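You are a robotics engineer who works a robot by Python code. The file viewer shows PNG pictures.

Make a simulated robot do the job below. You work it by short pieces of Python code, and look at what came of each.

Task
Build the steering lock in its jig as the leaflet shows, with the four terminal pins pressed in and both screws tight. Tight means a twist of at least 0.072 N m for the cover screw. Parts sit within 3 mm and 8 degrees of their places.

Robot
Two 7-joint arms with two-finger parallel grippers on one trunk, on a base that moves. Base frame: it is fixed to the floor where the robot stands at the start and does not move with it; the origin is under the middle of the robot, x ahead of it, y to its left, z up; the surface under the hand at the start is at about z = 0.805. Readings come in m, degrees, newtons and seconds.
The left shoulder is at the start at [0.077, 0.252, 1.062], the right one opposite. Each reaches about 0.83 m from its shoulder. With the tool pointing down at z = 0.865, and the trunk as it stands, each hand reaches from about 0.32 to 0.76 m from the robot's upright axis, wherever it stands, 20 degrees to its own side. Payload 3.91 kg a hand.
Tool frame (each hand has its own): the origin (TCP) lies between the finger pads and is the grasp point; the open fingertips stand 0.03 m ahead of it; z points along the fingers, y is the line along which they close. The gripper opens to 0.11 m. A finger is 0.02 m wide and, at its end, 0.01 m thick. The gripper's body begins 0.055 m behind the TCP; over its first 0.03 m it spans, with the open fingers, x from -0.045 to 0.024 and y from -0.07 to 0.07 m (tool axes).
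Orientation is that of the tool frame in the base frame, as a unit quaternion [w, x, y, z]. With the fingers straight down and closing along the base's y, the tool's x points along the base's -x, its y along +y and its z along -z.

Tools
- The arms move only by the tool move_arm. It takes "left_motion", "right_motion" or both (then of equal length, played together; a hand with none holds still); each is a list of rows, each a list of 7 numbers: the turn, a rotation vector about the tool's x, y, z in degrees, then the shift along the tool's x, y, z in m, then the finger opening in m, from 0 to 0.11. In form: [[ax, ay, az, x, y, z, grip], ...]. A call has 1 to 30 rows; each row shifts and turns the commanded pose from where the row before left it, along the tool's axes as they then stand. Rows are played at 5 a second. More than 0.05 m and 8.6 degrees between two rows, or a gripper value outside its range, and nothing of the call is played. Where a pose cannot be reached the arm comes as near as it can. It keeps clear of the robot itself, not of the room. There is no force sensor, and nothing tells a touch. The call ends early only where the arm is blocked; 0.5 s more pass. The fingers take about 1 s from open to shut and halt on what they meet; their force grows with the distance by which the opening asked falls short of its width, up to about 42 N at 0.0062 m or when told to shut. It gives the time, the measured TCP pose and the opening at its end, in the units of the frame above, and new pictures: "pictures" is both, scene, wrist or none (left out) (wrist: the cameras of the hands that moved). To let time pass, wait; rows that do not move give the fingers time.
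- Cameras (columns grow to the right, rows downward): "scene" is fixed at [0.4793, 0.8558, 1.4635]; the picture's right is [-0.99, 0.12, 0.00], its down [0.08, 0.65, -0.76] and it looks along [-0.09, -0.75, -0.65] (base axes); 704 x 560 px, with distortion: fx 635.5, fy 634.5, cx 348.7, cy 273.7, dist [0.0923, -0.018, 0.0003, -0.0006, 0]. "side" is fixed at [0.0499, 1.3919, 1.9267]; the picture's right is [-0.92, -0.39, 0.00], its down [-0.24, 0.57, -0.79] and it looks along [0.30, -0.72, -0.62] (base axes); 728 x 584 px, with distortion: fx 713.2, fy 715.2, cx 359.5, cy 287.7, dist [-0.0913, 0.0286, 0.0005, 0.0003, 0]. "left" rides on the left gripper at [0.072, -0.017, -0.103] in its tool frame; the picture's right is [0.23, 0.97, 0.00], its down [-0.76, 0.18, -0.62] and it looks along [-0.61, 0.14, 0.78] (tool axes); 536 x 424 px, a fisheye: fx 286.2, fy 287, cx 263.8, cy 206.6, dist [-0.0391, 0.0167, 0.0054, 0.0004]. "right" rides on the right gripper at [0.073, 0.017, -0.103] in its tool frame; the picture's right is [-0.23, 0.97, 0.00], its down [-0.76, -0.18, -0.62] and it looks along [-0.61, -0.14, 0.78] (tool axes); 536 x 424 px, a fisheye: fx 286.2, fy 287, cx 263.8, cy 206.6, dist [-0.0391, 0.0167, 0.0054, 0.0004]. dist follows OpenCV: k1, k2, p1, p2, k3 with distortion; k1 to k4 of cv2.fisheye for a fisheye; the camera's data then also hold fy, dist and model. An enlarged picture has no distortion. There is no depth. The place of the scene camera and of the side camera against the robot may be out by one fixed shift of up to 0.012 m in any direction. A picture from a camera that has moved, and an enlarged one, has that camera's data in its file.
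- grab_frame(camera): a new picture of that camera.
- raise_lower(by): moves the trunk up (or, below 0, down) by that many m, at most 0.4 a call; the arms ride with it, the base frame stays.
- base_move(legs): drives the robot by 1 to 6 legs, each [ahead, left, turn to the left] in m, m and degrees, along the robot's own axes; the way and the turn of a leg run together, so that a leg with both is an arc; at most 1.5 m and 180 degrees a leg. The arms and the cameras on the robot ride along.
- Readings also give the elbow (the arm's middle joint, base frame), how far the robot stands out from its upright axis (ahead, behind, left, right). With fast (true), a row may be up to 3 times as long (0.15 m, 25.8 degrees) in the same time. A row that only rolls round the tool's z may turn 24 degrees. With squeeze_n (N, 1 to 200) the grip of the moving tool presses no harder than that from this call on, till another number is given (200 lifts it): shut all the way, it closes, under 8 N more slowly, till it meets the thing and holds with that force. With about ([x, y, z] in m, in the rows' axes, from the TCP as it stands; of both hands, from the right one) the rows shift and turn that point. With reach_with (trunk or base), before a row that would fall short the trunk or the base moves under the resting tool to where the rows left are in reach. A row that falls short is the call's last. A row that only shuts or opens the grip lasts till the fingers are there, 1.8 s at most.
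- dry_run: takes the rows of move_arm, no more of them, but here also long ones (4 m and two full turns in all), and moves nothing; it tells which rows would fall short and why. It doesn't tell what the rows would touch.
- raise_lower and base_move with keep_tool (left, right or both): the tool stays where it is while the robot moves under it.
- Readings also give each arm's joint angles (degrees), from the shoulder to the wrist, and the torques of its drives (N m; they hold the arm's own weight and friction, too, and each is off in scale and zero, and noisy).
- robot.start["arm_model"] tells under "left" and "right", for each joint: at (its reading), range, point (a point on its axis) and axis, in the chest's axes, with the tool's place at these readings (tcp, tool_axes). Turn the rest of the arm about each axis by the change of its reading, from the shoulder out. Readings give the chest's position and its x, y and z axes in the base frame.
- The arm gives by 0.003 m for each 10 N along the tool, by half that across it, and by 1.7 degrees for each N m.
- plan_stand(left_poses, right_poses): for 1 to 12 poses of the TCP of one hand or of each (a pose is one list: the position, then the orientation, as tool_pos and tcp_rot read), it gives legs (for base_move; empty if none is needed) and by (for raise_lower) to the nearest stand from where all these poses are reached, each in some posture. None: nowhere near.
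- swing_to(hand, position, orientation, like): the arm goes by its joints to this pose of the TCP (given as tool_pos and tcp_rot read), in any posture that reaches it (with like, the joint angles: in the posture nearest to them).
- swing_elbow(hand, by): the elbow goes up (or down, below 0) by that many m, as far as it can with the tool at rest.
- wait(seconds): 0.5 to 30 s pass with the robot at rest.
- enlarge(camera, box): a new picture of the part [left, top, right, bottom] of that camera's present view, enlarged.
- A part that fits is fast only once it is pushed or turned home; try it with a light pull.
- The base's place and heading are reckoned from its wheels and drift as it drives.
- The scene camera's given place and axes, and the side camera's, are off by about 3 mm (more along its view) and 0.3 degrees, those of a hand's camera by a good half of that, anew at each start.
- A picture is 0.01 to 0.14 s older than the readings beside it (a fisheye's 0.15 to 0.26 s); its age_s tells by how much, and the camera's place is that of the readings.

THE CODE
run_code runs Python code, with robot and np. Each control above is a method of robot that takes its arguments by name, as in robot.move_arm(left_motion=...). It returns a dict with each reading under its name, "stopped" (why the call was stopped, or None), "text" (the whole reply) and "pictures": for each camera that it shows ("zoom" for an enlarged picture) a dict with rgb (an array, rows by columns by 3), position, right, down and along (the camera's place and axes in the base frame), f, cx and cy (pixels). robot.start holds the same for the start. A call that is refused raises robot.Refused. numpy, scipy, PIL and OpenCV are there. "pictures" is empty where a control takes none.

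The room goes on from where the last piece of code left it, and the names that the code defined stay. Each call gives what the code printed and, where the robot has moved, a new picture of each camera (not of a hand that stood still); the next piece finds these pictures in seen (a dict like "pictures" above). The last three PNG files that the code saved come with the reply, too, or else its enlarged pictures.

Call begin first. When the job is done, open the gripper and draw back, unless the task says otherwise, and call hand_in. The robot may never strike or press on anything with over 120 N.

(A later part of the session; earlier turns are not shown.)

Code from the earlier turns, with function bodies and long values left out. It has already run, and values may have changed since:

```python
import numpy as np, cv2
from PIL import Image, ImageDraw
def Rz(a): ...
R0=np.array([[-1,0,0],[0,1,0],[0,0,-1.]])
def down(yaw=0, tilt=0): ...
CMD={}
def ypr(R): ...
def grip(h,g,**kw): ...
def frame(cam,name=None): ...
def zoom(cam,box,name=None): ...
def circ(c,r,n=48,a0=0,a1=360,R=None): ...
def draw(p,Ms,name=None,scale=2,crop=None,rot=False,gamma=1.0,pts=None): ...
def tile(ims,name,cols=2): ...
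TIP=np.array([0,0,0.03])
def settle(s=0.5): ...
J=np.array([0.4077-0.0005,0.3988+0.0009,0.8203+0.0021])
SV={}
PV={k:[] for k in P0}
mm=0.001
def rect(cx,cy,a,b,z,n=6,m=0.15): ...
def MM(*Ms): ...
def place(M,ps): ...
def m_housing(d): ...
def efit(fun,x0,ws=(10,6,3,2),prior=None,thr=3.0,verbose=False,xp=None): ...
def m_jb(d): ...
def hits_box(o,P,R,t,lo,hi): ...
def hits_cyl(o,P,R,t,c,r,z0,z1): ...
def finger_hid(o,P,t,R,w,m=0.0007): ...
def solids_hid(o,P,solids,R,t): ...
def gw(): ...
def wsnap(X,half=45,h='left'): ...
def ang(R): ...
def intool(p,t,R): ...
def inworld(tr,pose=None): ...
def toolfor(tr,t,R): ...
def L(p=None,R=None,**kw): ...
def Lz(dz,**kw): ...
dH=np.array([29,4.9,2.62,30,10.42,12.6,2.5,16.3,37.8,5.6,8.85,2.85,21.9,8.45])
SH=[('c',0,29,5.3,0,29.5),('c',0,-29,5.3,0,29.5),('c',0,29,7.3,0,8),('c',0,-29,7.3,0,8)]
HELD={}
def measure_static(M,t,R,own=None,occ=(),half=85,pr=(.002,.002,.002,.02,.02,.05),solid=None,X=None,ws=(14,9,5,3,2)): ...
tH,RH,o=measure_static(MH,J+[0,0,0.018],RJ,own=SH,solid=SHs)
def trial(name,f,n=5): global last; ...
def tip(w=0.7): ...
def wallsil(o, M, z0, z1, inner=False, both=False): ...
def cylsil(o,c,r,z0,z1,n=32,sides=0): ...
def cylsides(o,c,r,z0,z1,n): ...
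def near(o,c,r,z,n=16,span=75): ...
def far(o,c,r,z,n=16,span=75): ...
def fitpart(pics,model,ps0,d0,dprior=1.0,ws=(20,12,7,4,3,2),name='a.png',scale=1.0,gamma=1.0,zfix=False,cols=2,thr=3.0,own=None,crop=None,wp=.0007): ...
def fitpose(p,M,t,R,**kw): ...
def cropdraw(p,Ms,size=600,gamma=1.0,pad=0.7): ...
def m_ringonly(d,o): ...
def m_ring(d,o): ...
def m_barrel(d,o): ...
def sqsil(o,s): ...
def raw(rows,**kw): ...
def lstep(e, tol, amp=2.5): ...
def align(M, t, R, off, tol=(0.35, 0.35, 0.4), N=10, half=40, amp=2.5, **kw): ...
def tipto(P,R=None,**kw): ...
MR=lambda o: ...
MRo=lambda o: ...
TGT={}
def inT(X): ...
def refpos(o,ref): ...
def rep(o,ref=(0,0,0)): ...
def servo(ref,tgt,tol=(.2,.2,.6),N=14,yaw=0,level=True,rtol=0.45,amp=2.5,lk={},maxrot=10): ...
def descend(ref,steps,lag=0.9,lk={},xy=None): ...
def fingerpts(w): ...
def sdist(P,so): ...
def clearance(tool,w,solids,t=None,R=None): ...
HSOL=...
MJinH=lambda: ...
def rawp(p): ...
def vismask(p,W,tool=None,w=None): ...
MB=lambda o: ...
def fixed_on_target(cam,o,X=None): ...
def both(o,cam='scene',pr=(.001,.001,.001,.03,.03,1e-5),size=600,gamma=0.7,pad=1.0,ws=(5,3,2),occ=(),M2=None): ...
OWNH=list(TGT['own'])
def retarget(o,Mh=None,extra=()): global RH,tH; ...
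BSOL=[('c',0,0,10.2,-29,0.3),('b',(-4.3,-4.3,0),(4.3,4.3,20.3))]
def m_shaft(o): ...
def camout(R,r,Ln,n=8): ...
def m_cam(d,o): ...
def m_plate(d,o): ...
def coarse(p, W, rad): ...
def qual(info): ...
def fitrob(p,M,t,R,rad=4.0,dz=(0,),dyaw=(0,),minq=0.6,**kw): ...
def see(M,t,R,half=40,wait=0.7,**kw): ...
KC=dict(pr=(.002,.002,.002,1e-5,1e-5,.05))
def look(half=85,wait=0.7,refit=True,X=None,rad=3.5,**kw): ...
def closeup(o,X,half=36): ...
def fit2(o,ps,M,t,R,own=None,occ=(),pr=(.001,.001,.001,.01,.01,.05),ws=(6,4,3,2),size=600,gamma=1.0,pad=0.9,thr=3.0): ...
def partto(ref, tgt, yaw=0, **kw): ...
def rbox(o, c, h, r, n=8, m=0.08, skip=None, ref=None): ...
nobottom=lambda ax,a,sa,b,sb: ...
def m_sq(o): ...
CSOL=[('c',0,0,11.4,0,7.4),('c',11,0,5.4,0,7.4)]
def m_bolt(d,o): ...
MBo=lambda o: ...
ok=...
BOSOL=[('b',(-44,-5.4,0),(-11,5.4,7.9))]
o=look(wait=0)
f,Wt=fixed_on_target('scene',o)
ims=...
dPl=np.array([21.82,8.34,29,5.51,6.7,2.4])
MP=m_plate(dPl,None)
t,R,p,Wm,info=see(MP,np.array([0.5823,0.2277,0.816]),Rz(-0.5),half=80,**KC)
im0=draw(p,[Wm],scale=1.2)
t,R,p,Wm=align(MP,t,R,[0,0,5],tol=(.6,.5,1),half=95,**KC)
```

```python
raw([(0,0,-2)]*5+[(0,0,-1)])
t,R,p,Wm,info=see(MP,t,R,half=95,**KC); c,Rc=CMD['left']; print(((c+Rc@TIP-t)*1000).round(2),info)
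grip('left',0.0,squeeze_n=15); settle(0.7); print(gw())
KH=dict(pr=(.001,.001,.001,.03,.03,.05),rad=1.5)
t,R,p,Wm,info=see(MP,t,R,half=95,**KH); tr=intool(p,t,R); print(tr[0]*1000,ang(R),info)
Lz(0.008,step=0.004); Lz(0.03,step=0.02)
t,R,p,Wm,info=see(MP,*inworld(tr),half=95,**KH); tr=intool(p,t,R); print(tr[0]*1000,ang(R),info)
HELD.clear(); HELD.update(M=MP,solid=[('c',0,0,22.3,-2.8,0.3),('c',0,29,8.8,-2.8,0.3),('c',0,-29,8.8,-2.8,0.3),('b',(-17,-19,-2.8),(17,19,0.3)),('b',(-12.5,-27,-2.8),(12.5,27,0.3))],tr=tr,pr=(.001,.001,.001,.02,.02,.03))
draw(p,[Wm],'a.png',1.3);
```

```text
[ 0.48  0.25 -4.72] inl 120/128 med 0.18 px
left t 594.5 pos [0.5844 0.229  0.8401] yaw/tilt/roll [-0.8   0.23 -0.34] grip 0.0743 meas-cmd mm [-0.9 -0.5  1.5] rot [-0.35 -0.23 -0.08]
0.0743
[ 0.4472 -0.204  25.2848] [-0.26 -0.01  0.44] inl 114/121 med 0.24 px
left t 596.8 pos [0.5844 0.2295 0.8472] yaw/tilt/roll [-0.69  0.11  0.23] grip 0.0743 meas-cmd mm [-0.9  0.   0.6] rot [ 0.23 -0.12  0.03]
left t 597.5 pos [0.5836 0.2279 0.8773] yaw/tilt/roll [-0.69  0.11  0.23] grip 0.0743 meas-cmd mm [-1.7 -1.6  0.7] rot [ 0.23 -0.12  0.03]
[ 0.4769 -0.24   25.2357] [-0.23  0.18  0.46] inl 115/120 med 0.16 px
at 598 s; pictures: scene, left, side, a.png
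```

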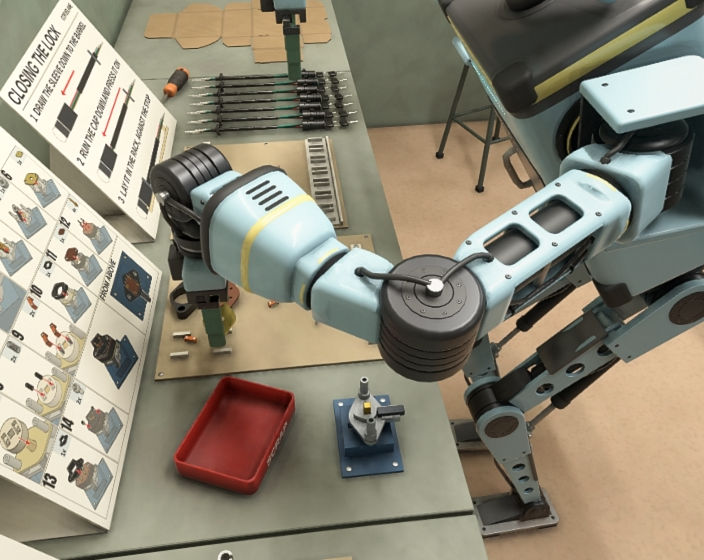

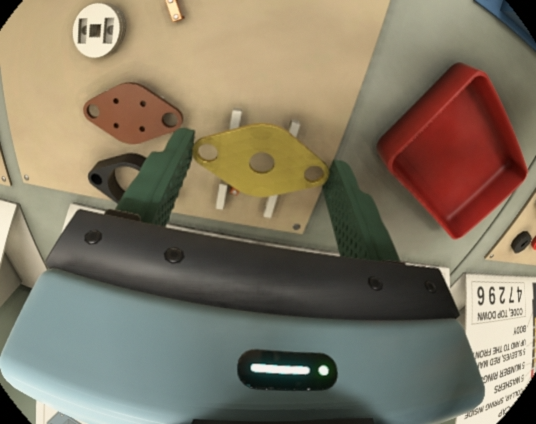

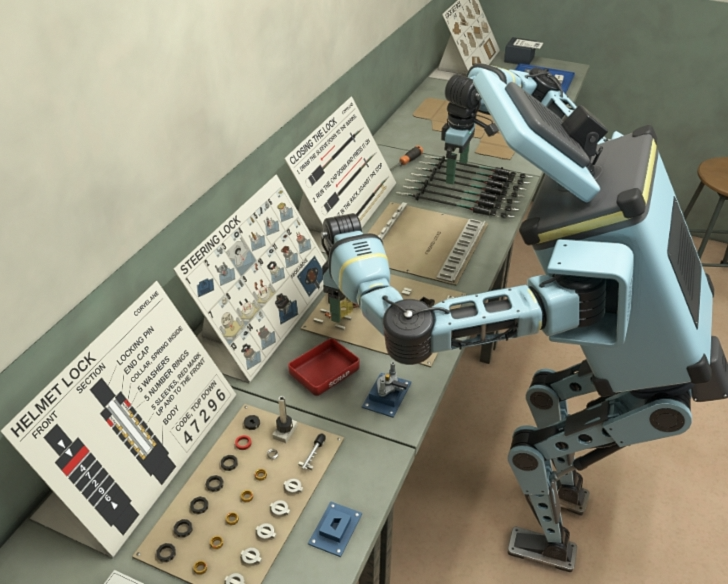

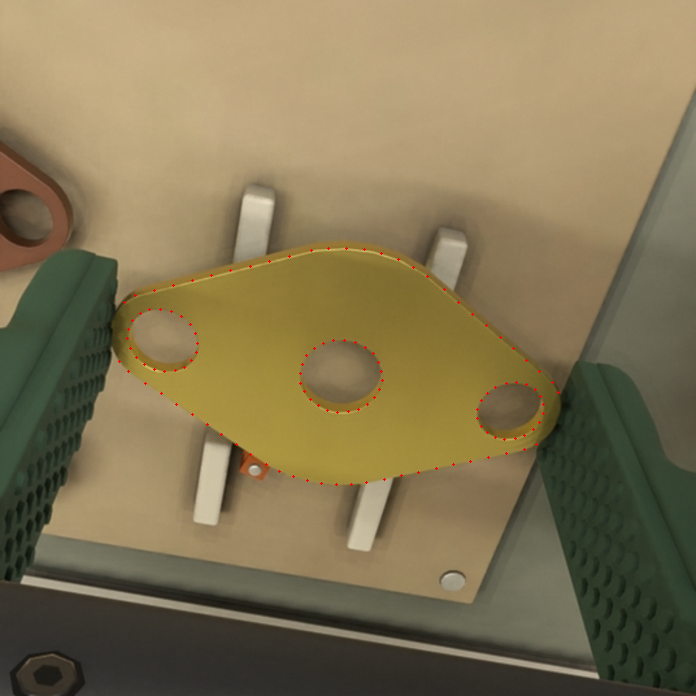

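```python
Lz(0.06); partto((0,0,-2.4),(15,0,70)); o=look(); retarget(o)
partto((0,0,-2.4),(0,0,38),step=0.015); o=look(half=95); rep(o,(0,0,-2.4)); t2,R2,ims=both(o,pr=(.001,.001,.001,.01,.01,.01),size=650,gamma=1,pad=0.65)
o,ok=servo((0,0,-2.4),(0,0,32),tol=(.22,.22,.7),lk=dict(half=95),rtol=0.6); print(ok); rep(o,(0,0,-2.4))
t2,R2,ims2=both(o,pr=(.001,.001,.001,.01,.01,.01),size=650,gamma=1,pad=0.65)
tile(ims+ims2,'a.png',2)
```

```text
left t 598.9 pos [0.5823 0.2278 0.937 ] yaw/tilt/roll [-0.69  0.23  0.23] grip 0.0743 meas-cmd mm [-3.  -1.7  0.4] rot [ 0.23 -0.23  0.03]
left t 600.6 pos [0.4209 0.3983 0.9363] yaw/tilt/roll [-0.92  0.23 -0.11] grip 0.0743 meas-cmd mm [-1.3 -1.8 -1. ] rot [0.37 0.05 0.09]
housing in jig [-0.24 -0.03 17.23] [-0.11 -0.06  0.07] inl 134/135 med 0.08 px inl 68/69 med 0.18 px
left t 602.3 pos [0.4074 0.3997 0.9039] yaw/tilt/roll [-0.92 -0.45 -0.58] grip 0.0743 meas-cmd mm [ 0.  -0.4 -1.6] rot [0.02 0.14 0.15]
ref [ 0.95 -1.17 38.12] ypr [ 0.16  0.43 -0.06] | in tool [ 0.37 -0.22 25.45] | tip [ 1.29 -1.01 35.97] ('inl 118/122 med 0.18 px', 'inl 93/98 med 0.17 px')
scene trim [0.04 0.01 0.01] inl 83/115 med 0.53 px
two views: shift [-0.09 -0.02  0.17] turn [0.03 0.16 0.02] inl 121/126 med 0.16 px [122, 4]
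0 err [ 0.96 -1.11  6.11] rot [-0.06  0.36  0.18] ('inl 118/122 med 0.14 px', 'inl 90/96 med 0.15 px')
1 err [-0.24 -0.08 -0.32] rot [-0.21  0.37  0.06] ('inl 118/122 med 0.18 px', 'inl 86/90 med 0.14 px')
2 err [ 0.17 -0.05  0.39] rot [-0.24  0.39  0.04] ('inl 116/122 med 0.17 px', 'inl 86/89 med 0.14 px')
True
ref [ 0.17 -0.05 32.39] ypr [ 0.04  0.39 -0.24] | in tool [ 0.39 -0.22 25.42] | tip [ 0.53  0.12 30.21] ('inl 116/122 med 0.17 px', 'inl 86/89 med 0.14 px')
scene trim [0.13 0.39 0.55] inl 75/101 med 0.53 px
two views: shift [-0.14 -0.04  0.27] turn [0.1  0.26 0.06] inl 122/126 med 0.20 px [122, 4]
at 607 s; pictures: scene, left, side, a.png
```

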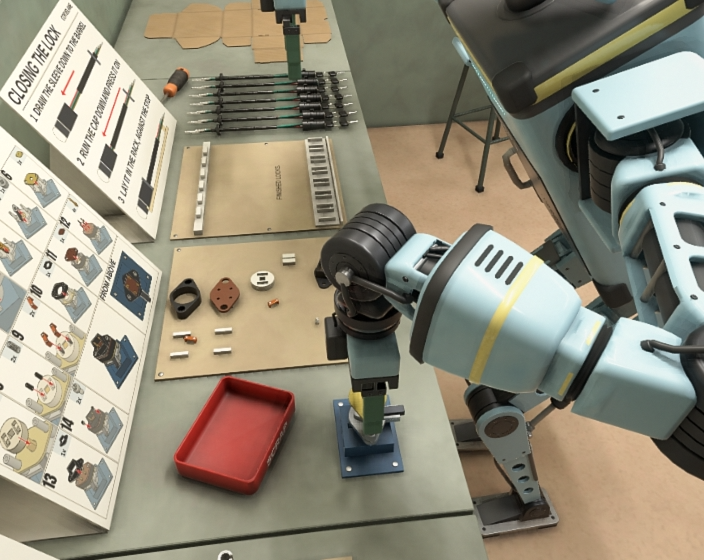

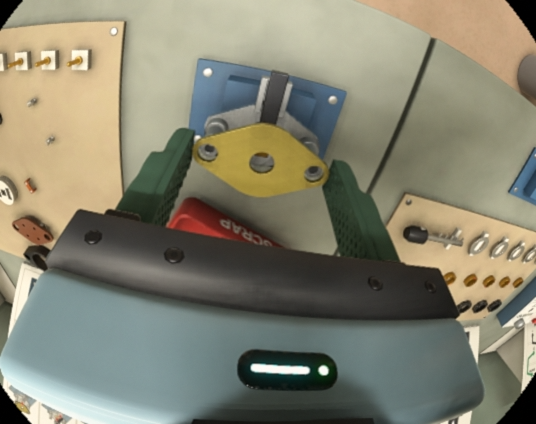

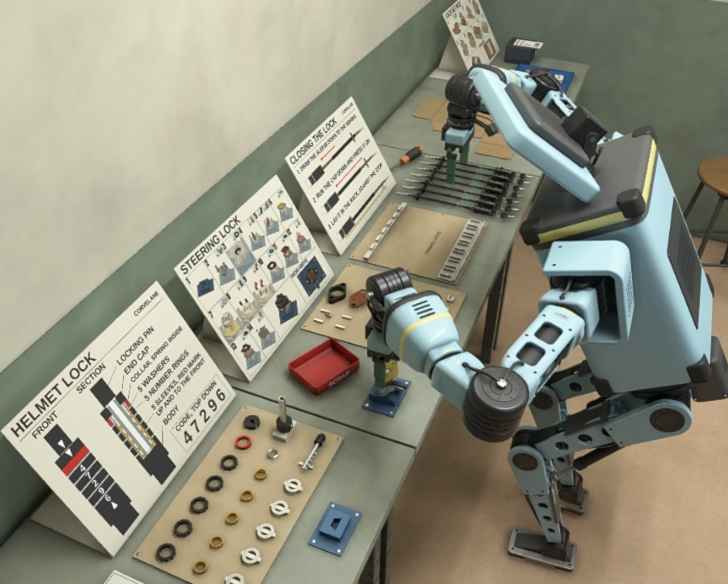

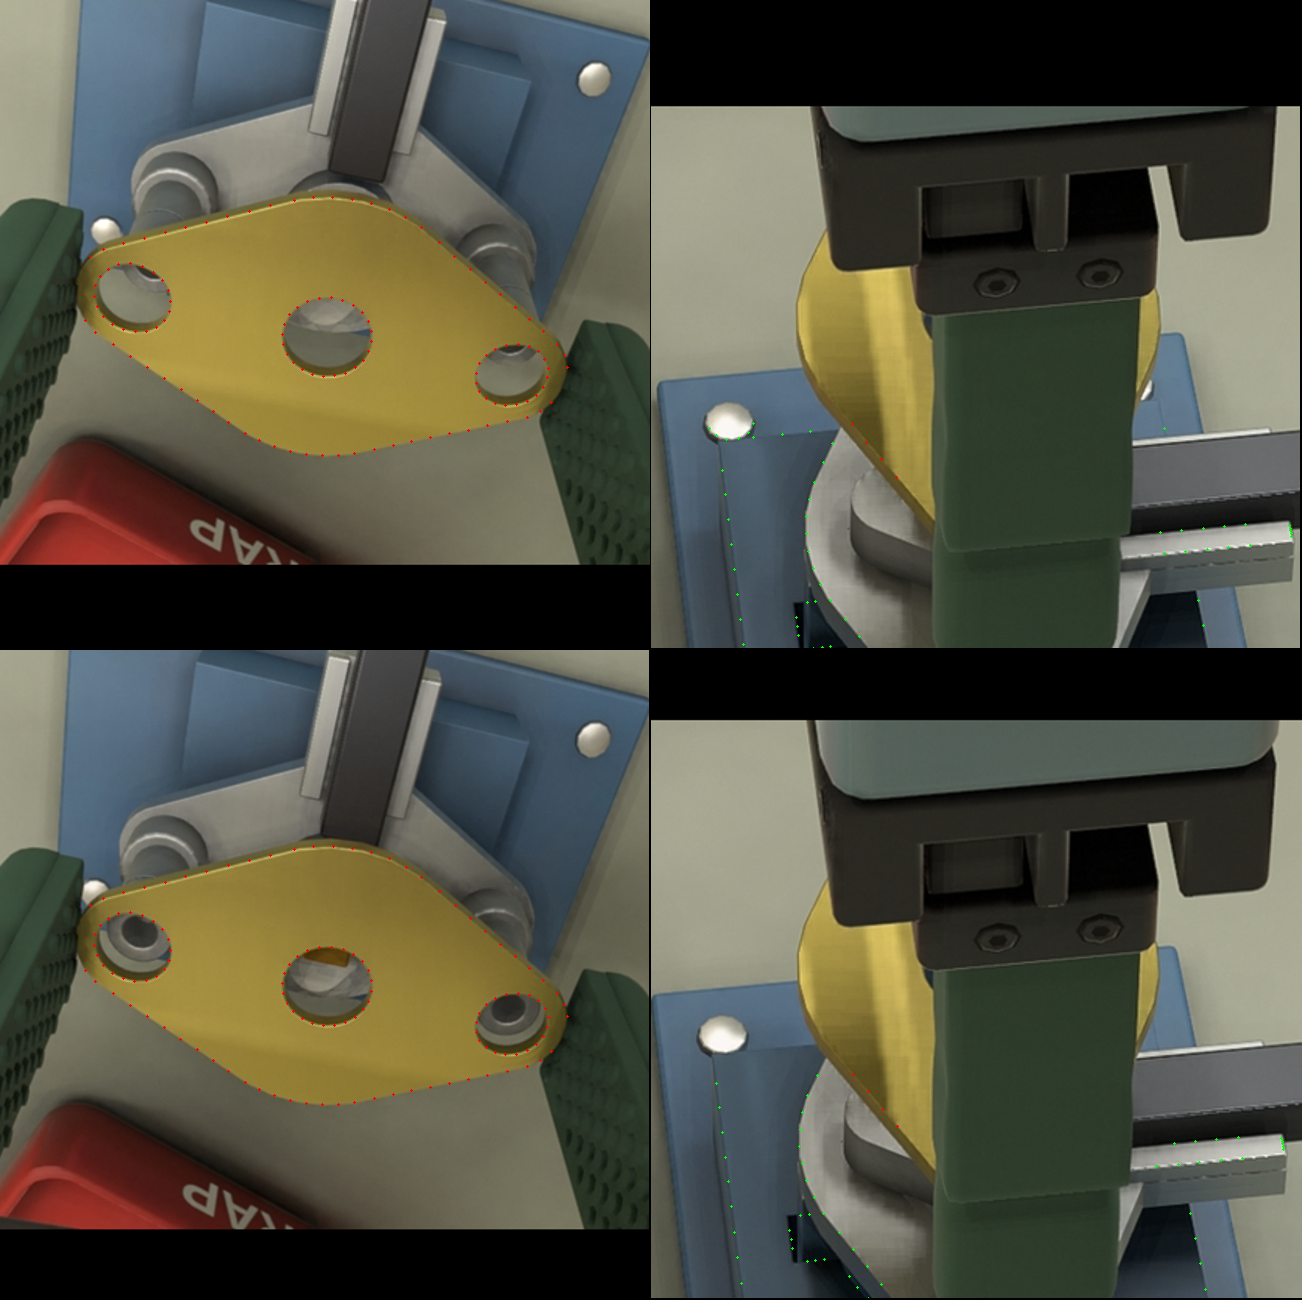

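```python
o,ok=descend((0,0,-2.4),[4,4,4,5,5],lag=1.3,lk=dict(half=95)); draw(o['p'],o['W'],'a.png',1.4);
```

```text
ref [ 0.16 -0.05 32.41] ypr [ 0.04  0.4  -0.26] | in tool [ 0.4  -0.22 25.41] | tip [ 0.53  0.13 30.21] ('inl 116/122 med 0.16 px', 'inl 86/90 med 0.13 px')
lag -0.88 ref [ 0.12 -0.07 27.53] ypr [ 0.05  0.41 -0.19] | in tool [ 0.39 -0.2  25.41] | tip [ 0.48  0.08 25.34] ('inl 118/122 med 0.12 px', 'inl 85/89 med 0.14 px')
lag 0.25 ref [ 0.03 -0.1  24.22] ypr [ 0.08  0.41 -0.16] | in tool [ 0.43 -0.22 25.35] | tip [ 0.44  0.08 21.97] ('inl 101/122 med 0.21 px', 'inl 162/168 med 0.15 px')
lag 0.37 ref [-0.03 -0.25 20.46] ypr [ 0.09  0.34 -0.01] | in tool [ 0.44 -0.21 25.33] | tip [ 0.39 -0.09 18.19] ('inl 99/122 med 0.25 px', 'inl 164/168 med 0.15 px')
lag 0.22 ref [-0.61 -0.02 15.5 ] ypr [ 0.03  0.69 -0.2 ] | in tool [ 0.56 -0.26 25.09] | tip [-0.08  0.19 12.98] ('inl 102/122 med 0.14 px', 'inl 152/158 med 0.19 px')
lag 0.20 ref [-0.56 -0.01 10.59] ypr [-0.01  0.55 -0.28] | in tool [ 0.49 -0.23 25.23] | tip [-0.1   0.18  8.21] ('inl 97/122 med 0.13 px', 'inl 153/158 med 0.18 px')
at 614 s; pictures: scene, left, side, a.png
```

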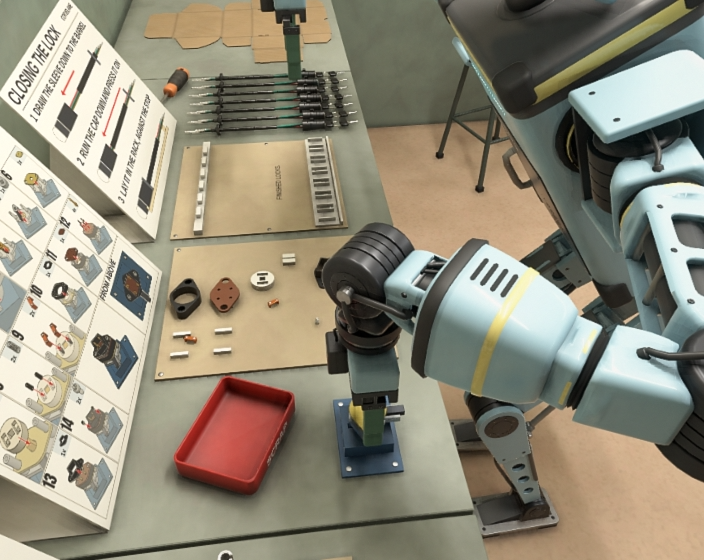

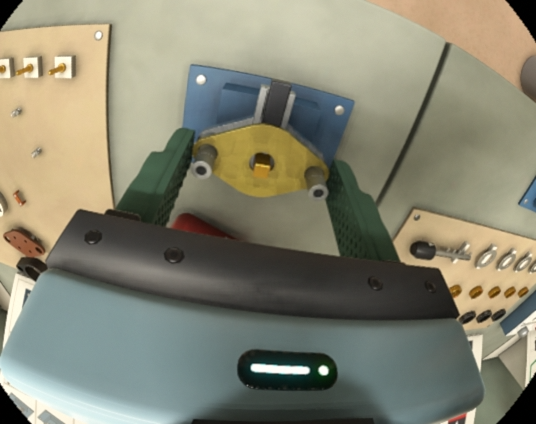

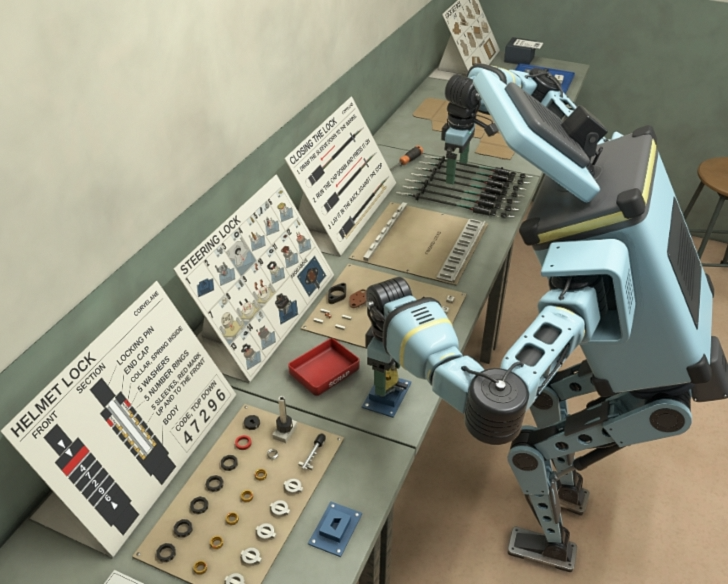

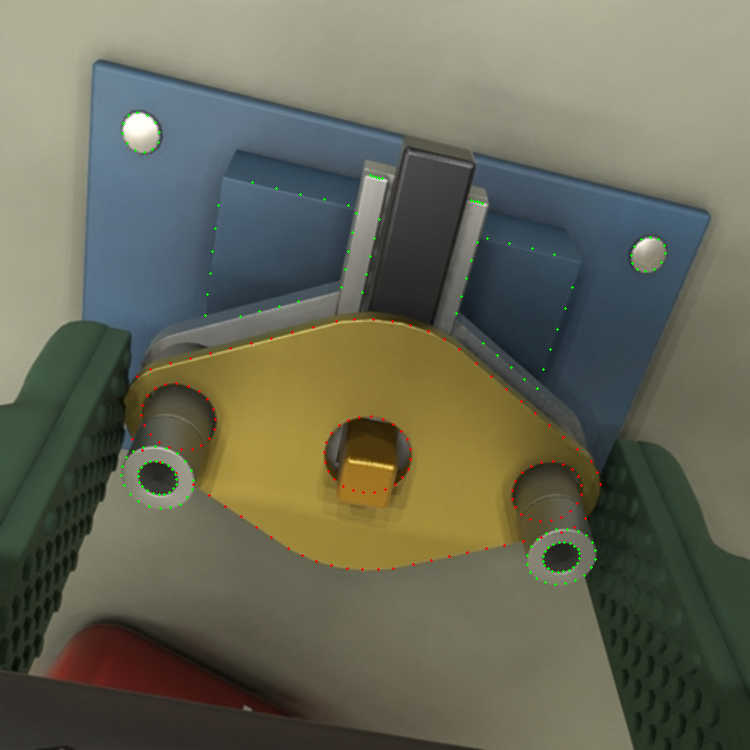

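```python
o,ok=descend((0,0,-2.4),[2,1],lag=0.6,lk=dict(half=95))
PLS=list(HELD['solid']); grip('left',0.081); settle(0.5); HELD.clear(); raw([(0,0,2)]*3); Lz(0.035,step=0.01)
def lift(so,dz): return [(s[0],*s[1:4],s[4]+dz,s[5]+dz) if s[0]=='c' else ('b',(*s[1][:2],s[1][2]+dz),(*s[2][:2],s[2][2]+dz)) for s in so]
TGT['own']=OWNH+BSOL+CSOL+BOSOL+lift(PLS,10.4); TGT['hown']=SH+BSOL[1:]+CSOL+BOSOL+lift(PLS,10.4)
o=look(); retarget(o); o=look(wait=0); f,Wt=fixed_on_target('scene',o)
tP,RP,ims=fit2(o,[o['pt'],f],MP,tH+RH@[0,0,0.0104],RH,occ=SH[:2]+BSOL[1:],ws=(8,6,4,3,2),pad=0.6); tile(ims,'a.png')
def m_rotor(d,o):
    R,s,py,pa,pb,pd,hr,H=d
    return MM(circ([0,0,0],R,40),rect(0,0,s,s,0,5),rect(0,py,pa,pb,0,6),rect(0,-py,pa,pb,0,6),far(o,(0,py),hr,-pd,8,50),far(o,(0,-py),hr,-pd,8,50),near(o,(0,0),R,-H,12,60))
pRo,dRo,_=fitpart(PV['rotor']+[SV['B']['scene']],m_rotor,[0.5263,0.1099,0.8168,-1],[17.5,4.4,10,8.5,3.2,4.5,3,10],crop=650,name='b.png',gamma=1.3)
```

```text
ref [-0.56 -0.01 10.59] ypr [-0.    0.55 -0.29] | in tool [ 0.49 -0.24 25.23] | tip [-0.1   0.18  8.21] ('inl 95/122 med 0.14 px', 'inl 153/158 med 0.18 px')
lag 0.46 ref [-0.55 -0.01  9.05] ypr [ 0.03  0.09 -0.11] | in tool [ 0.55 -0.24 25.15] | tip [-0.05  0.19  6.59] ('inl 92/122 med 0.14 px', 'inl 151/158 med 0.19 px')
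lag 1.13 ref [-0.53 -0.01  8.95] ypr [ 0.   -0.1  -0.03] | in tool [ 0.51 -0.24 25.2 ] | tip [-0.06  0.19  6.55] ('inl 92/122 med 0.14 px', 'inl 145/158 med 0.19 px')
held up
left t 616.3 pos [0.406  0.3996 0.8731] yaw/tilt/roll [-0.92 -0.34 -0.46] grip 0.0811 meas-cmd mm [-1.1 -0.6 -3.1] rot [0.14 0.02 0.15]
left t 618.9 pos [0.4059 0.3993 0.9156] yaw/tilt/roll [-0.92 -0.34 -0.46] grip 0.0811 meas-cmd mm [-1.2 -0.9 -1.6] rot [0.14 0.02 0.15]
housing in jig [-0.35 -0.03 17.21] [-0.05  0.02 -0.06] inl 112/112 med 0.11 px inl 56/60 med 0.17 px
scene trim [0.13 0.37 0.43] inl 80/113 med 0.41 px
fit2 at [-0.39  0.06 11.07] ypr [ 0.1  -0.54  0.08] inl 130/132 med 0.20 px [93, 39]
inl 510/544 med 0.13 px pose [526.59 109.99 816.29] -0.51 dims [17.88  4.38  9.99  8.42  3.44  4.1   3.31  9.46]
 cam shifts [[-0.71, -0.82, -0.18, 0.01], [0.59, 0.37, -0.57, -0.04], [0.06, 0.54, 0.73, -0.02], [0.4, -0.74, 0.15, 0.1]]
at 620 s; pictures: scene, left, side, a.png, b.png
```

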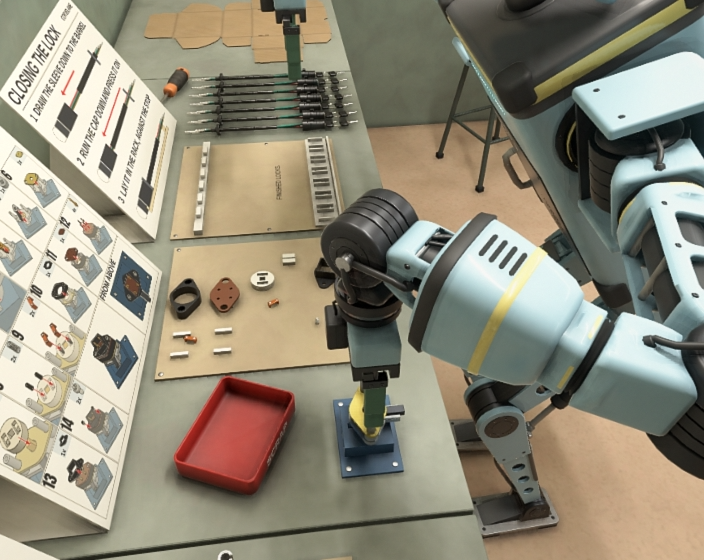

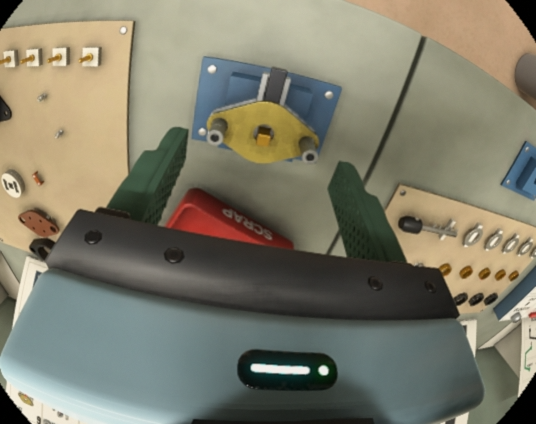

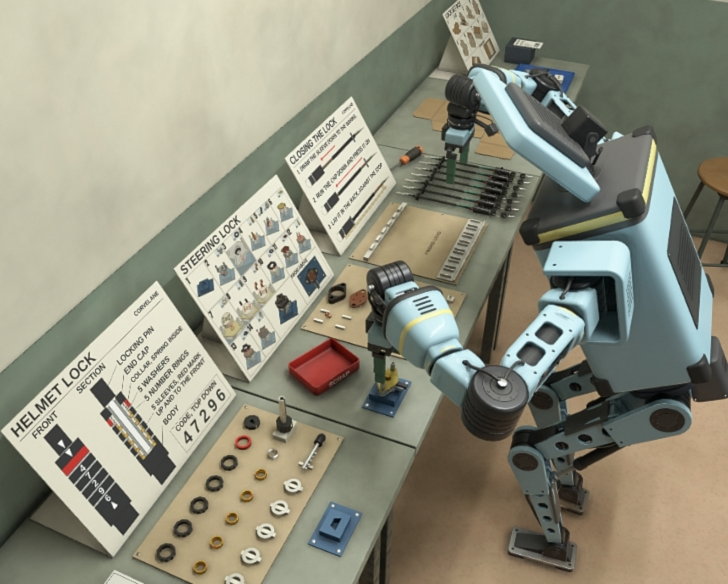

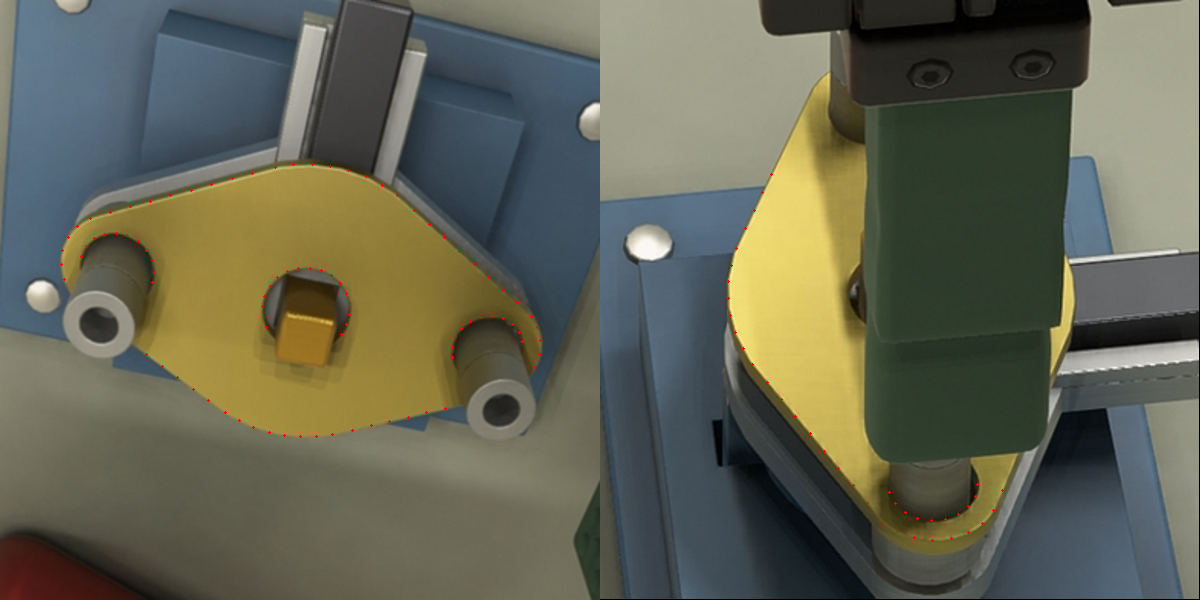

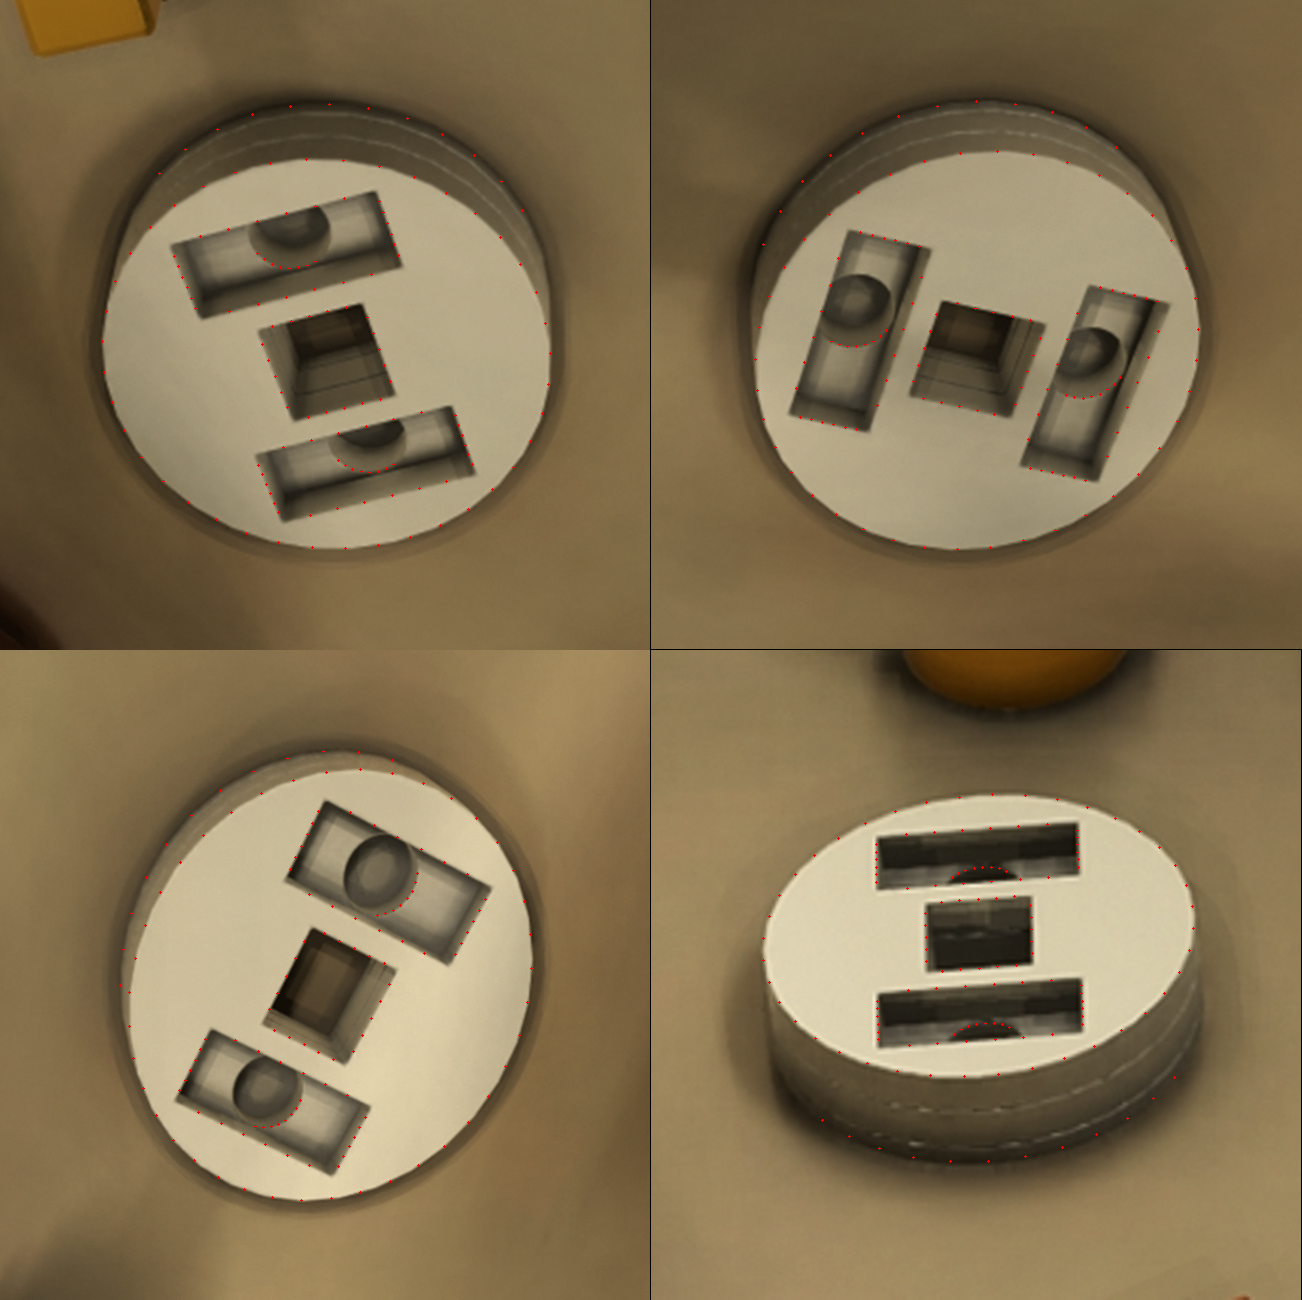

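```python
import glob, os
import inspect
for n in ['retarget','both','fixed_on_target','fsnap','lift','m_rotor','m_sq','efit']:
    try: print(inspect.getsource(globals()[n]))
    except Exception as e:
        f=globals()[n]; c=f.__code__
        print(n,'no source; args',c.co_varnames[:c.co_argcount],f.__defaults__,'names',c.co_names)
print(TIP,KC,KH); print(TGT.keys()); print(TGT['t'],ang(TGT['R']),TGT['X']); print('own',TGT['own']); print('hown',TGT['hown']); print('HSOL',HSOL); print(pRo,dRo)
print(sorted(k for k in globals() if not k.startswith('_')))
p=frame('scene','a.png'); p2=frame('left','b.png')
```

```text
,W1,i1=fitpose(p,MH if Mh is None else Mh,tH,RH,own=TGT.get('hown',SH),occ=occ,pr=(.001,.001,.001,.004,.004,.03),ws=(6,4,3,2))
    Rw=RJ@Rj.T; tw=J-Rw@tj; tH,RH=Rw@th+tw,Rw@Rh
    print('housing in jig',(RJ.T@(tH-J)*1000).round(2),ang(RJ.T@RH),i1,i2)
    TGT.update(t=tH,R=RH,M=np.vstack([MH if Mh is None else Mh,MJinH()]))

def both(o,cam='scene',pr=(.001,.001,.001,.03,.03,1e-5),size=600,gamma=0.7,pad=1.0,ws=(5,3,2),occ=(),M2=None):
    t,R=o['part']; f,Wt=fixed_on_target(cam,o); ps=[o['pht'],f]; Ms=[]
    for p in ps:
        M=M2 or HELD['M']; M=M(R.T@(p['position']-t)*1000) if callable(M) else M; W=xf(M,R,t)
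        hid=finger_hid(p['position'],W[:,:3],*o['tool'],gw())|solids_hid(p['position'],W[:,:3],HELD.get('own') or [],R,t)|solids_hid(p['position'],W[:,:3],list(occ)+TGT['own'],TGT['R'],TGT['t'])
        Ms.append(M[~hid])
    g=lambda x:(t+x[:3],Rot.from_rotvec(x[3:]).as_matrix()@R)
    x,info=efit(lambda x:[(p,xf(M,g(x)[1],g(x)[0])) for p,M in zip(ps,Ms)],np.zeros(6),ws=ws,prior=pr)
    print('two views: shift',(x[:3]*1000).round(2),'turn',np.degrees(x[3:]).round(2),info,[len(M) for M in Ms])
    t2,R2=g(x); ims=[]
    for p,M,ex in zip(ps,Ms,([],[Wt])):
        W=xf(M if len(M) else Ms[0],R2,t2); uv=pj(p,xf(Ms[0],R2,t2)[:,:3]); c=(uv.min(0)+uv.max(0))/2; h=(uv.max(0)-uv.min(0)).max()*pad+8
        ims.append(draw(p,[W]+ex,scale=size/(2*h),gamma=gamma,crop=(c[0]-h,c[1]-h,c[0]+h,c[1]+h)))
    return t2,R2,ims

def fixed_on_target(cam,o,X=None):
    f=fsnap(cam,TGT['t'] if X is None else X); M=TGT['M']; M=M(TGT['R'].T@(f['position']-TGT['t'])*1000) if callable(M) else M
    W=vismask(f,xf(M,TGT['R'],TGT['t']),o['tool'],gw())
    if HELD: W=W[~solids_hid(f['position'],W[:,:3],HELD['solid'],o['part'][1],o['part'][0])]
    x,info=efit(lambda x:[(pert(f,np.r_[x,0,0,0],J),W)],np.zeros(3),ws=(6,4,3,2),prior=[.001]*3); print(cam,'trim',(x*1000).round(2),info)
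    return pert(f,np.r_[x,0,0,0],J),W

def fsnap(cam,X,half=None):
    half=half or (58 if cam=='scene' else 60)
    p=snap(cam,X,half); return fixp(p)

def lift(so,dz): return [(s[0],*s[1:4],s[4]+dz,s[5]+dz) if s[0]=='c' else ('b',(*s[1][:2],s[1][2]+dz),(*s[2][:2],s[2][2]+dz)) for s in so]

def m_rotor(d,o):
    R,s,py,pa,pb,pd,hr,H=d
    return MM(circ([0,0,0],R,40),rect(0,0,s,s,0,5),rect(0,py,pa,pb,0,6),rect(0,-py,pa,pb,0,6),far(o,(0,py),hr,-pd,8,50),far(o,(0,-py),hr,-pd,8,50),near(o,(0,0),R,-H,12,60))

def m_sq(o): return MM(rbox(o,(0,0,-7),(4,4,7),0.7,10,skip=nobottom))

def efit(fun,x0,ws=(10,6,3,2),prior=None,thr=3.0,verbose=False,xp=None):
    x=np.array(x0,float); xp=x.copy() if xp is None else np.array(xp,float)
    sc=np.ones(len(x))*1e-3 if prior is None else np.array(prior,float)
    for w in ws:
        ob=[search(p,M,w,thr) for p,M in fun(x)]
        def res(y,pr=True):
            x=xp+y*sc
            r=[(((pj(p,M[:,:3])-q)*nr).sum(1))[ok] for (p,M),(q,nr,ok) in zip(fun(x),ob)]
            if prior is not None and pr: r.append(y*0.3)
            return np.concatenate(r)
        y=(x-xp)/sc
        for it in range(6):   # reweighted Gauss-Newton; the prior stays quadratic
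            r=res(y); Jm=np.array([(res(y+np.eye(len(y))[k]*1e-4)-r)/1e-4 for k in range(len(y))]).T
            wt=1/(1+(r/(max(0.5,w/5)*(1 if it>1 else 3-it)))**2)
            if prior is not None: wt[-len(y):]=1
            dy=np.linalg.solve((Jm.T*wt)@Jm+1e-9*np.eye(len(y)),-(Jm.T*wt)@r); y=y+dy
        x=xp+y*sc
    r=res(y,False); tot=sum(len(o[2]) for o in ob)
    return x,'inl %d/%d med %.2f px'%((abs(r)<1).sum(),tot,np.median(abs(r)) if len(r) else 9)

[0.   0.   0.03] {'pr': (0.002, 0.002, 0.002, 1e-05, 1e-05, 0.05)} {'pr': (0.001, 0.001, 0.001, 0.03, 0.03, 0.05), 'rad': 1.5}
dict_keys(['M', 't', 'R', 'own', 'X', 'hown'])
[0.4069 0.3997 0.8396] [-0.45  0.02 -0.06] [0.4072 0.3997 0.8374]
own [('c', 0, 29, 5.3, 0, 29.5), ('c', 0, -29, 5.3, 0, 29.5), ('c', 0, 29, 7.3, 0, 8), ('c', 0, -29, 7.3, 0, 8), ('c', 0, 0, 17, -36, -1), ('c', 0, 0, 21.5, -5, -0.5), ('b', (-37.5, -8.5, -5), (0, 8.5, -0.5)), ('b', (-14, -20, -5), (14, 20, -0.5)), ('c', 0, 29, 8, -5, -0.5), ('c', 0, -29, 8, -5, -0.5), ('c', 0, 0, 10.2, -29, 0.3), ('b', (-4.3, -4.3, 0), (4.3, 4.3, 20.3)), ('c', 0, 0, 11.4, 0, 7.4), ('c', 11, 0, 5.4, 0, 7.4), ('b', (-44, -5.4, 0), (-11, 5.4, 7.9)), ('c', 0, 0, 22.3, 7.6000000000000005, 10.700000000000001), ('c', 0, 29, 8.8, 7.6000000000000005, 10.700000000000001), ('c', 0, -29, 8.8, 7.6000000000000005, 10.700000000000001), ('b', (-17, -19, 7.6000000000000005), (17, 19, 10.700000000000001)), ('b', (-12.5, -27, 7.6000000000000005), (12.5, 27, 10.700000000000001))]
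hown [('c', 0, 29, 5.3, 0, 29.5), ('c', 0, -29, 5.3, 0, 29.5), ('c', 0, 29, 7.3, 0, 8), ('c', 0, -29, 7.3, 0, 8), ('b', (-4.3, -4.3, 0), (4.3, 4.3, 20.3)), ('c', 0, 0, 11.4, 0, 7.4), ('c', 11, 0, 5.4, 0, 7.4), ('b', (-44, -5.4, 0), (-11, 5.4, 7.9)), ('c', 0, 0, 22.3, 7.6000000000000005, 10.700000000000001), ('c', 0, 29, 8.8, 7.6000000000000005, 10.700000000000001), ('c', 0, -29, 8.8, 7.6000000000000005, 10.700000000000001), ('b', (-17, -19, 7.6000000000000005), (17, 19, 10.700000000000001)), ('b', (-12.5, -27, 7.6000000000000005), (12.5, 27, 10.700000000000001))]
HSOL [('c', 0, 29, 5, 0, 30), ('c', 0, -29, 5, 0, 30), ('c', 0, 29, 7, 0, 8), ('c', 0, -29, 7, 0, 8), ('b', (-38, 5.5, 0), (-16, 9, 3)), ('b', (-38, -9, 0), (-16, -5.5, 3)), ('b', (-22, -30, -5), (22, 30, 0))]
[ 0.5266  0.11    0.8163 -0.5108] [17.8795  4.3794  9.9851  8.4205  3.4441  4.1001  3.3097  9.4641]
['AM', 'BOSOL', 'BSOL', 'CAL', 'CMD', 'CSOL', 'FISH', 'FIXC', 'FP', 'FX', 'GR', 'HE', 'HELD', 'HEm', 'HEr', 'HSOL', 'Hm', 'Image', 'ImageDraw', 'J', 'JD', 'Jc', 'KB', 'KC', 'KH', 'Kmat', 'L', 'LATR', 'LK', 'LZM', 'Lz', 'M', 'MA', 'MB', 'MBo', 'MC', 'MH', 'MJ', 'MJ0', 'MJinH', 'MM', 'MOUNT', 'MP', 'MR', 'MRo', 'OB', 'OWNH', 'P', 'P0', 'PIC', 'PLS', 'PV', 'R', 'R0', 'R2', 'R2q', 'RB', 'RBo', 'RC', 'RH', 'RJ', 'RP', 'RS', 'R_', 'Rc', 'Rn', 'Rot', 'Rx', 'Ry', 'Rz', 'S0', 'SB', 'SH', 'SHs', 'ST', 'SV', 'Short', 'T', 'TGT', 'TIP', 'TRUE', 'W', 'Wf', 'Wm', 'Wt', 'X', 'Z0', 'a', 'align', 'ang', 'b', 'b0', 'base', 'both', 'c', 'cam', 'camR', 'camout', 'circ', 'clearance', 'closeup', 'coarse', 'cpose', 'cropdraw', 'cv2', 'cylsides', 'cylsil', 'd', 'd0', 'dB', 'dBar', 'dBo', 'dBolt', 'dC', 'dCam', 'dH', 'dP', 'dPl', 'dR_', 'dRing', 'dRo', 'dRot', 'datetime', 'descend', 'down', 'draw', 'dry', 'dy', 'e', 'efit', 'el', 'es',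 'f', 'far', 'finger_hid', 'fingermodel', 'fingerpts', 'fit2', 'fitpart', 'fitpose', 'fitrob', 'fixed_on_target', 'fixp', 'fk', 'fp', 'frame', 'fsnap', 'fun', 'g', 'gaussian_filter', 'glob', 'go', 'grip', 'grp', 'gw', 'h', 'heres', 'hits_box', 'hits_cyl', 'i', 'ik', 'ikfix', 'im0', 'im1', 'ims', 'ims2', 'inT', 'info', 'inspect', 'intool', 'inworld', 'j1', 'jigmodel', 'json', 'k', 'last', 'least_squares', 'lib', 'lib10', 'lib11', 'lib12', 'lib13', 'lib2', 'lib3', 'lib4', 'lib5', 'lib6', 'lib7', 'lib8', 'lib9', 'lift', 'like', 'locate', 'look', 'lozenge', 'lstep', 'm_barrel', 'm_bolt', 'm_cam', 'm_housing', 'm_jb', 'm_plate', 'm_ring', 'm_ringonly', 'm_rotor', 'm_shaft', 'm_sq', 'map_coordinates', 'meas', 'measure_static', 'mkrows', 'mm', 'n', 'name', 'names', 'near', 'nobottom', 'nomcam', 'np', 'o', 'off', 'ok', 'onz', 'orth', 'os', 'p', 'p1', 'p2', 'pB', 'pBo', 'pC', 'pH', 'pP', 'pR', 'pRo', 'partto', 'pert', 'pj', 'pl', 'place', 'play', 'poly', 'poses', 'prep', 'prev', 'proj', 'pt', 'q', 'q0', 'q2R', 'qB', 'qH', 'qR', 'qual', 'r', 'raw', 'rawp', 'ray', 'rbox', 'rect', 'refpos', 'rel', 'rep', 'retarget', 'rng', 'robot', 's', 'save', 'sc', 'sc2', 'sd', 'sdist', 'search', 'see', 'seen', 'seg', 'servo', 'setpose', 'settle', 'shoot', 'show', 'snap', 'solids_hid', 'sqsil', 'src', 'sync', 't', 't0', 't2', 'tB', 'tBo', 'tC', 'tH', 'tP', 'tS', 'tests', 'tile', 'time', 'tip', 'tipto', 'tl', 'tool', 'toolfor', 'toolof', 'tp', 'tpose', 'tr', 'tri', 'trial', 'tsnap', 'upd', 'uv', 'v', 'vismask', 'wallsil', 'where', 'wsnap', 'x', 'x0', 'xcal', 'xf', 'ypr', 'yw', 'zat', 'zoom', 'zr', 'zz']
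at 620 s; pictures: a.png, b.png
```

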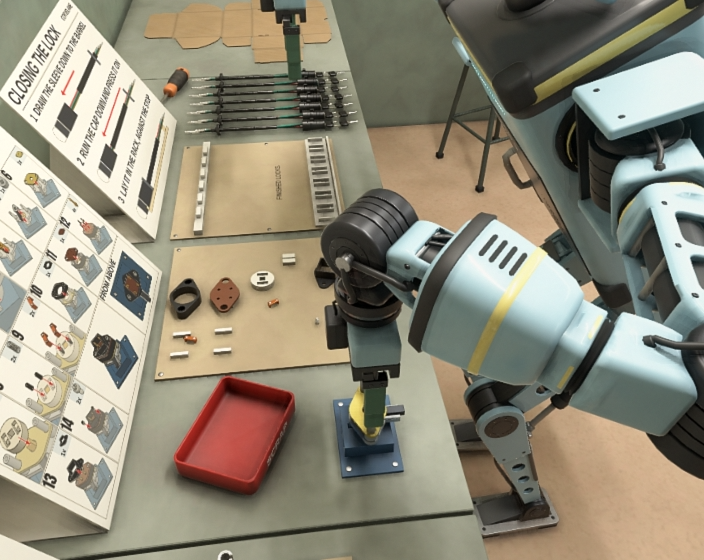

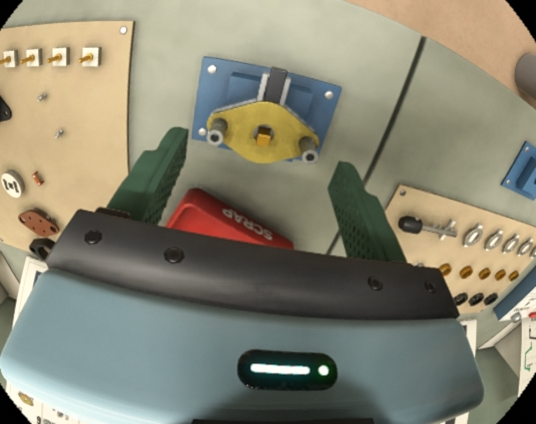

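```python
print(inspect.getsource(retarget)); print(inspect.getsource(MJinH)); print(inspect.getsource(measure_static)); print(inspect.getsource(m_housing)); print(dH)
print(sorted(glob.glob('*.png'),key=os.path.getmtime))
z1=zoom('scene',(0,340,120,520)); z2=zoom('scene',(0,180,150,380))
tile([Image.fromarray(z1['rgb']).rotate(-70,expand=True),Image.fromarray(z2['rgb']).rotate(-70,expand=True)],'a.png')
tile([Image.fromarray(PV[k]['rgb']) for k in ['rotor','spr1','bridge1','bridge2','spacer','board']],'b.png',3)
tile([Image.fromarray(PV[k]['rgb']) for k in ['cover','pin1','screw1','spr2']],'c.png',2)
```

```text
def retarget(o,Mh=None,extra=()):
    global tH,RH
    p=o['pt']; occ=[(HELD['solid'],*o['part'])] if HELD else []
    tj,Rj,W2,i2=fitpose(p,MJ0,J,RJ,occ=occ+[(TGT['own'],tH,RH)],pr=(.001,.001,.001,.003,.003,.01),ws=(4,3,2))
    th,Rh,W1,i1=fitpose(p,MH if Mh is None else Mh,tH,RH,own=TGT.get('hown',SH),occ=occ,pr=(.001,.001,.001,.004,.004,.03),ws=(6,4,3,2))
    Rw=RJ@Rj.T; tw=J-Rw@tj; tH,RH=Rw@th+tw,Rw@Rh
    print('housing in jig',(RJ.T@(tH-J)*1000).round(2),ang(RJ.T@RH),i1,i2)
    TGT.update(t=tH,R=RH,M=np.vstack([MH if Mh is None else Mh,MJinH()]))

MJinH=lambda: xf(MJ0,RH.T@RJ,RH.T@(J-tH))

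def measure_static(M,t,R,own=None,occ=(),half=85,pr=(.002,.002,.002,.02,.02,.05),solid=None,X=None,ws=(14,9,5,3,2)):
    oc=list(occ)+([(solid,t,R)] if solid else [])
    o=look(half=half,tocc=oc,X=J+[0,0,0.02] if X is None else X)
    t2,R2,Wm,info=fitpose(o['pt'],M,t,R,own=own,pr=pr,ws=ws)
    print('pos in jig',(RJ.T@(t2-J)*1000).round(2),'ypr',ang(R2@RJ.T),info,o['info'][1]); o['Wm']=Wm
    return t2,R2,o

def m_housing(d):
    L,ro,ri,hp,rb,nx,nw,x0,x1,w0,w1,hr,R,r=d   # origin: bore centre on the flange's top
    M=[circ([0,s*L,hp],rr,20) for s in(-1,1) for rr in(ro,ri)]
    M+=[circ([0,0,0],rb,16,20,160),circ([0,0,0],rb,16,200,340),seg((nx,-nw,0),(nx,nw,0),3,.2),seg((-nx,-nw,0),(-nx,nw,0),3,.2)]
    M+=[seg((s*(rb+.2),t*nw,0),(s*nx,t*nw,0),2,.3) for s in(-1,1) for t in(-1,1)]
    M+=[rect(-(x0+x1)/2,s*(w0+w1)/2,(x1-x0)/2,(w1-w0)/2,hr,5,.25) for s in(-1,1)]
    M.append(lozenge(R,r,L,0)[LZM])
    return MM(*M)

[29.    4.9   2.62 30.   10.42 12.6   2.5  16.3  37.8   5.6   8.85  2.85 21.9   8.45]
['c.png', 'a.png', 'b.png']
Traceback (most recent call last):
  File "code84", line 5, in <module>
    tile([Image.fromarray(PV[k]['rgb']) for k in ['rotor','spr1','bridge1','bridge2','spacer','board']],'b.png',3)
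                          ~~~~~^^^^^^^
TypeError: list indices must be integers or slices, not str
at 620 s; pictures: a.png
```

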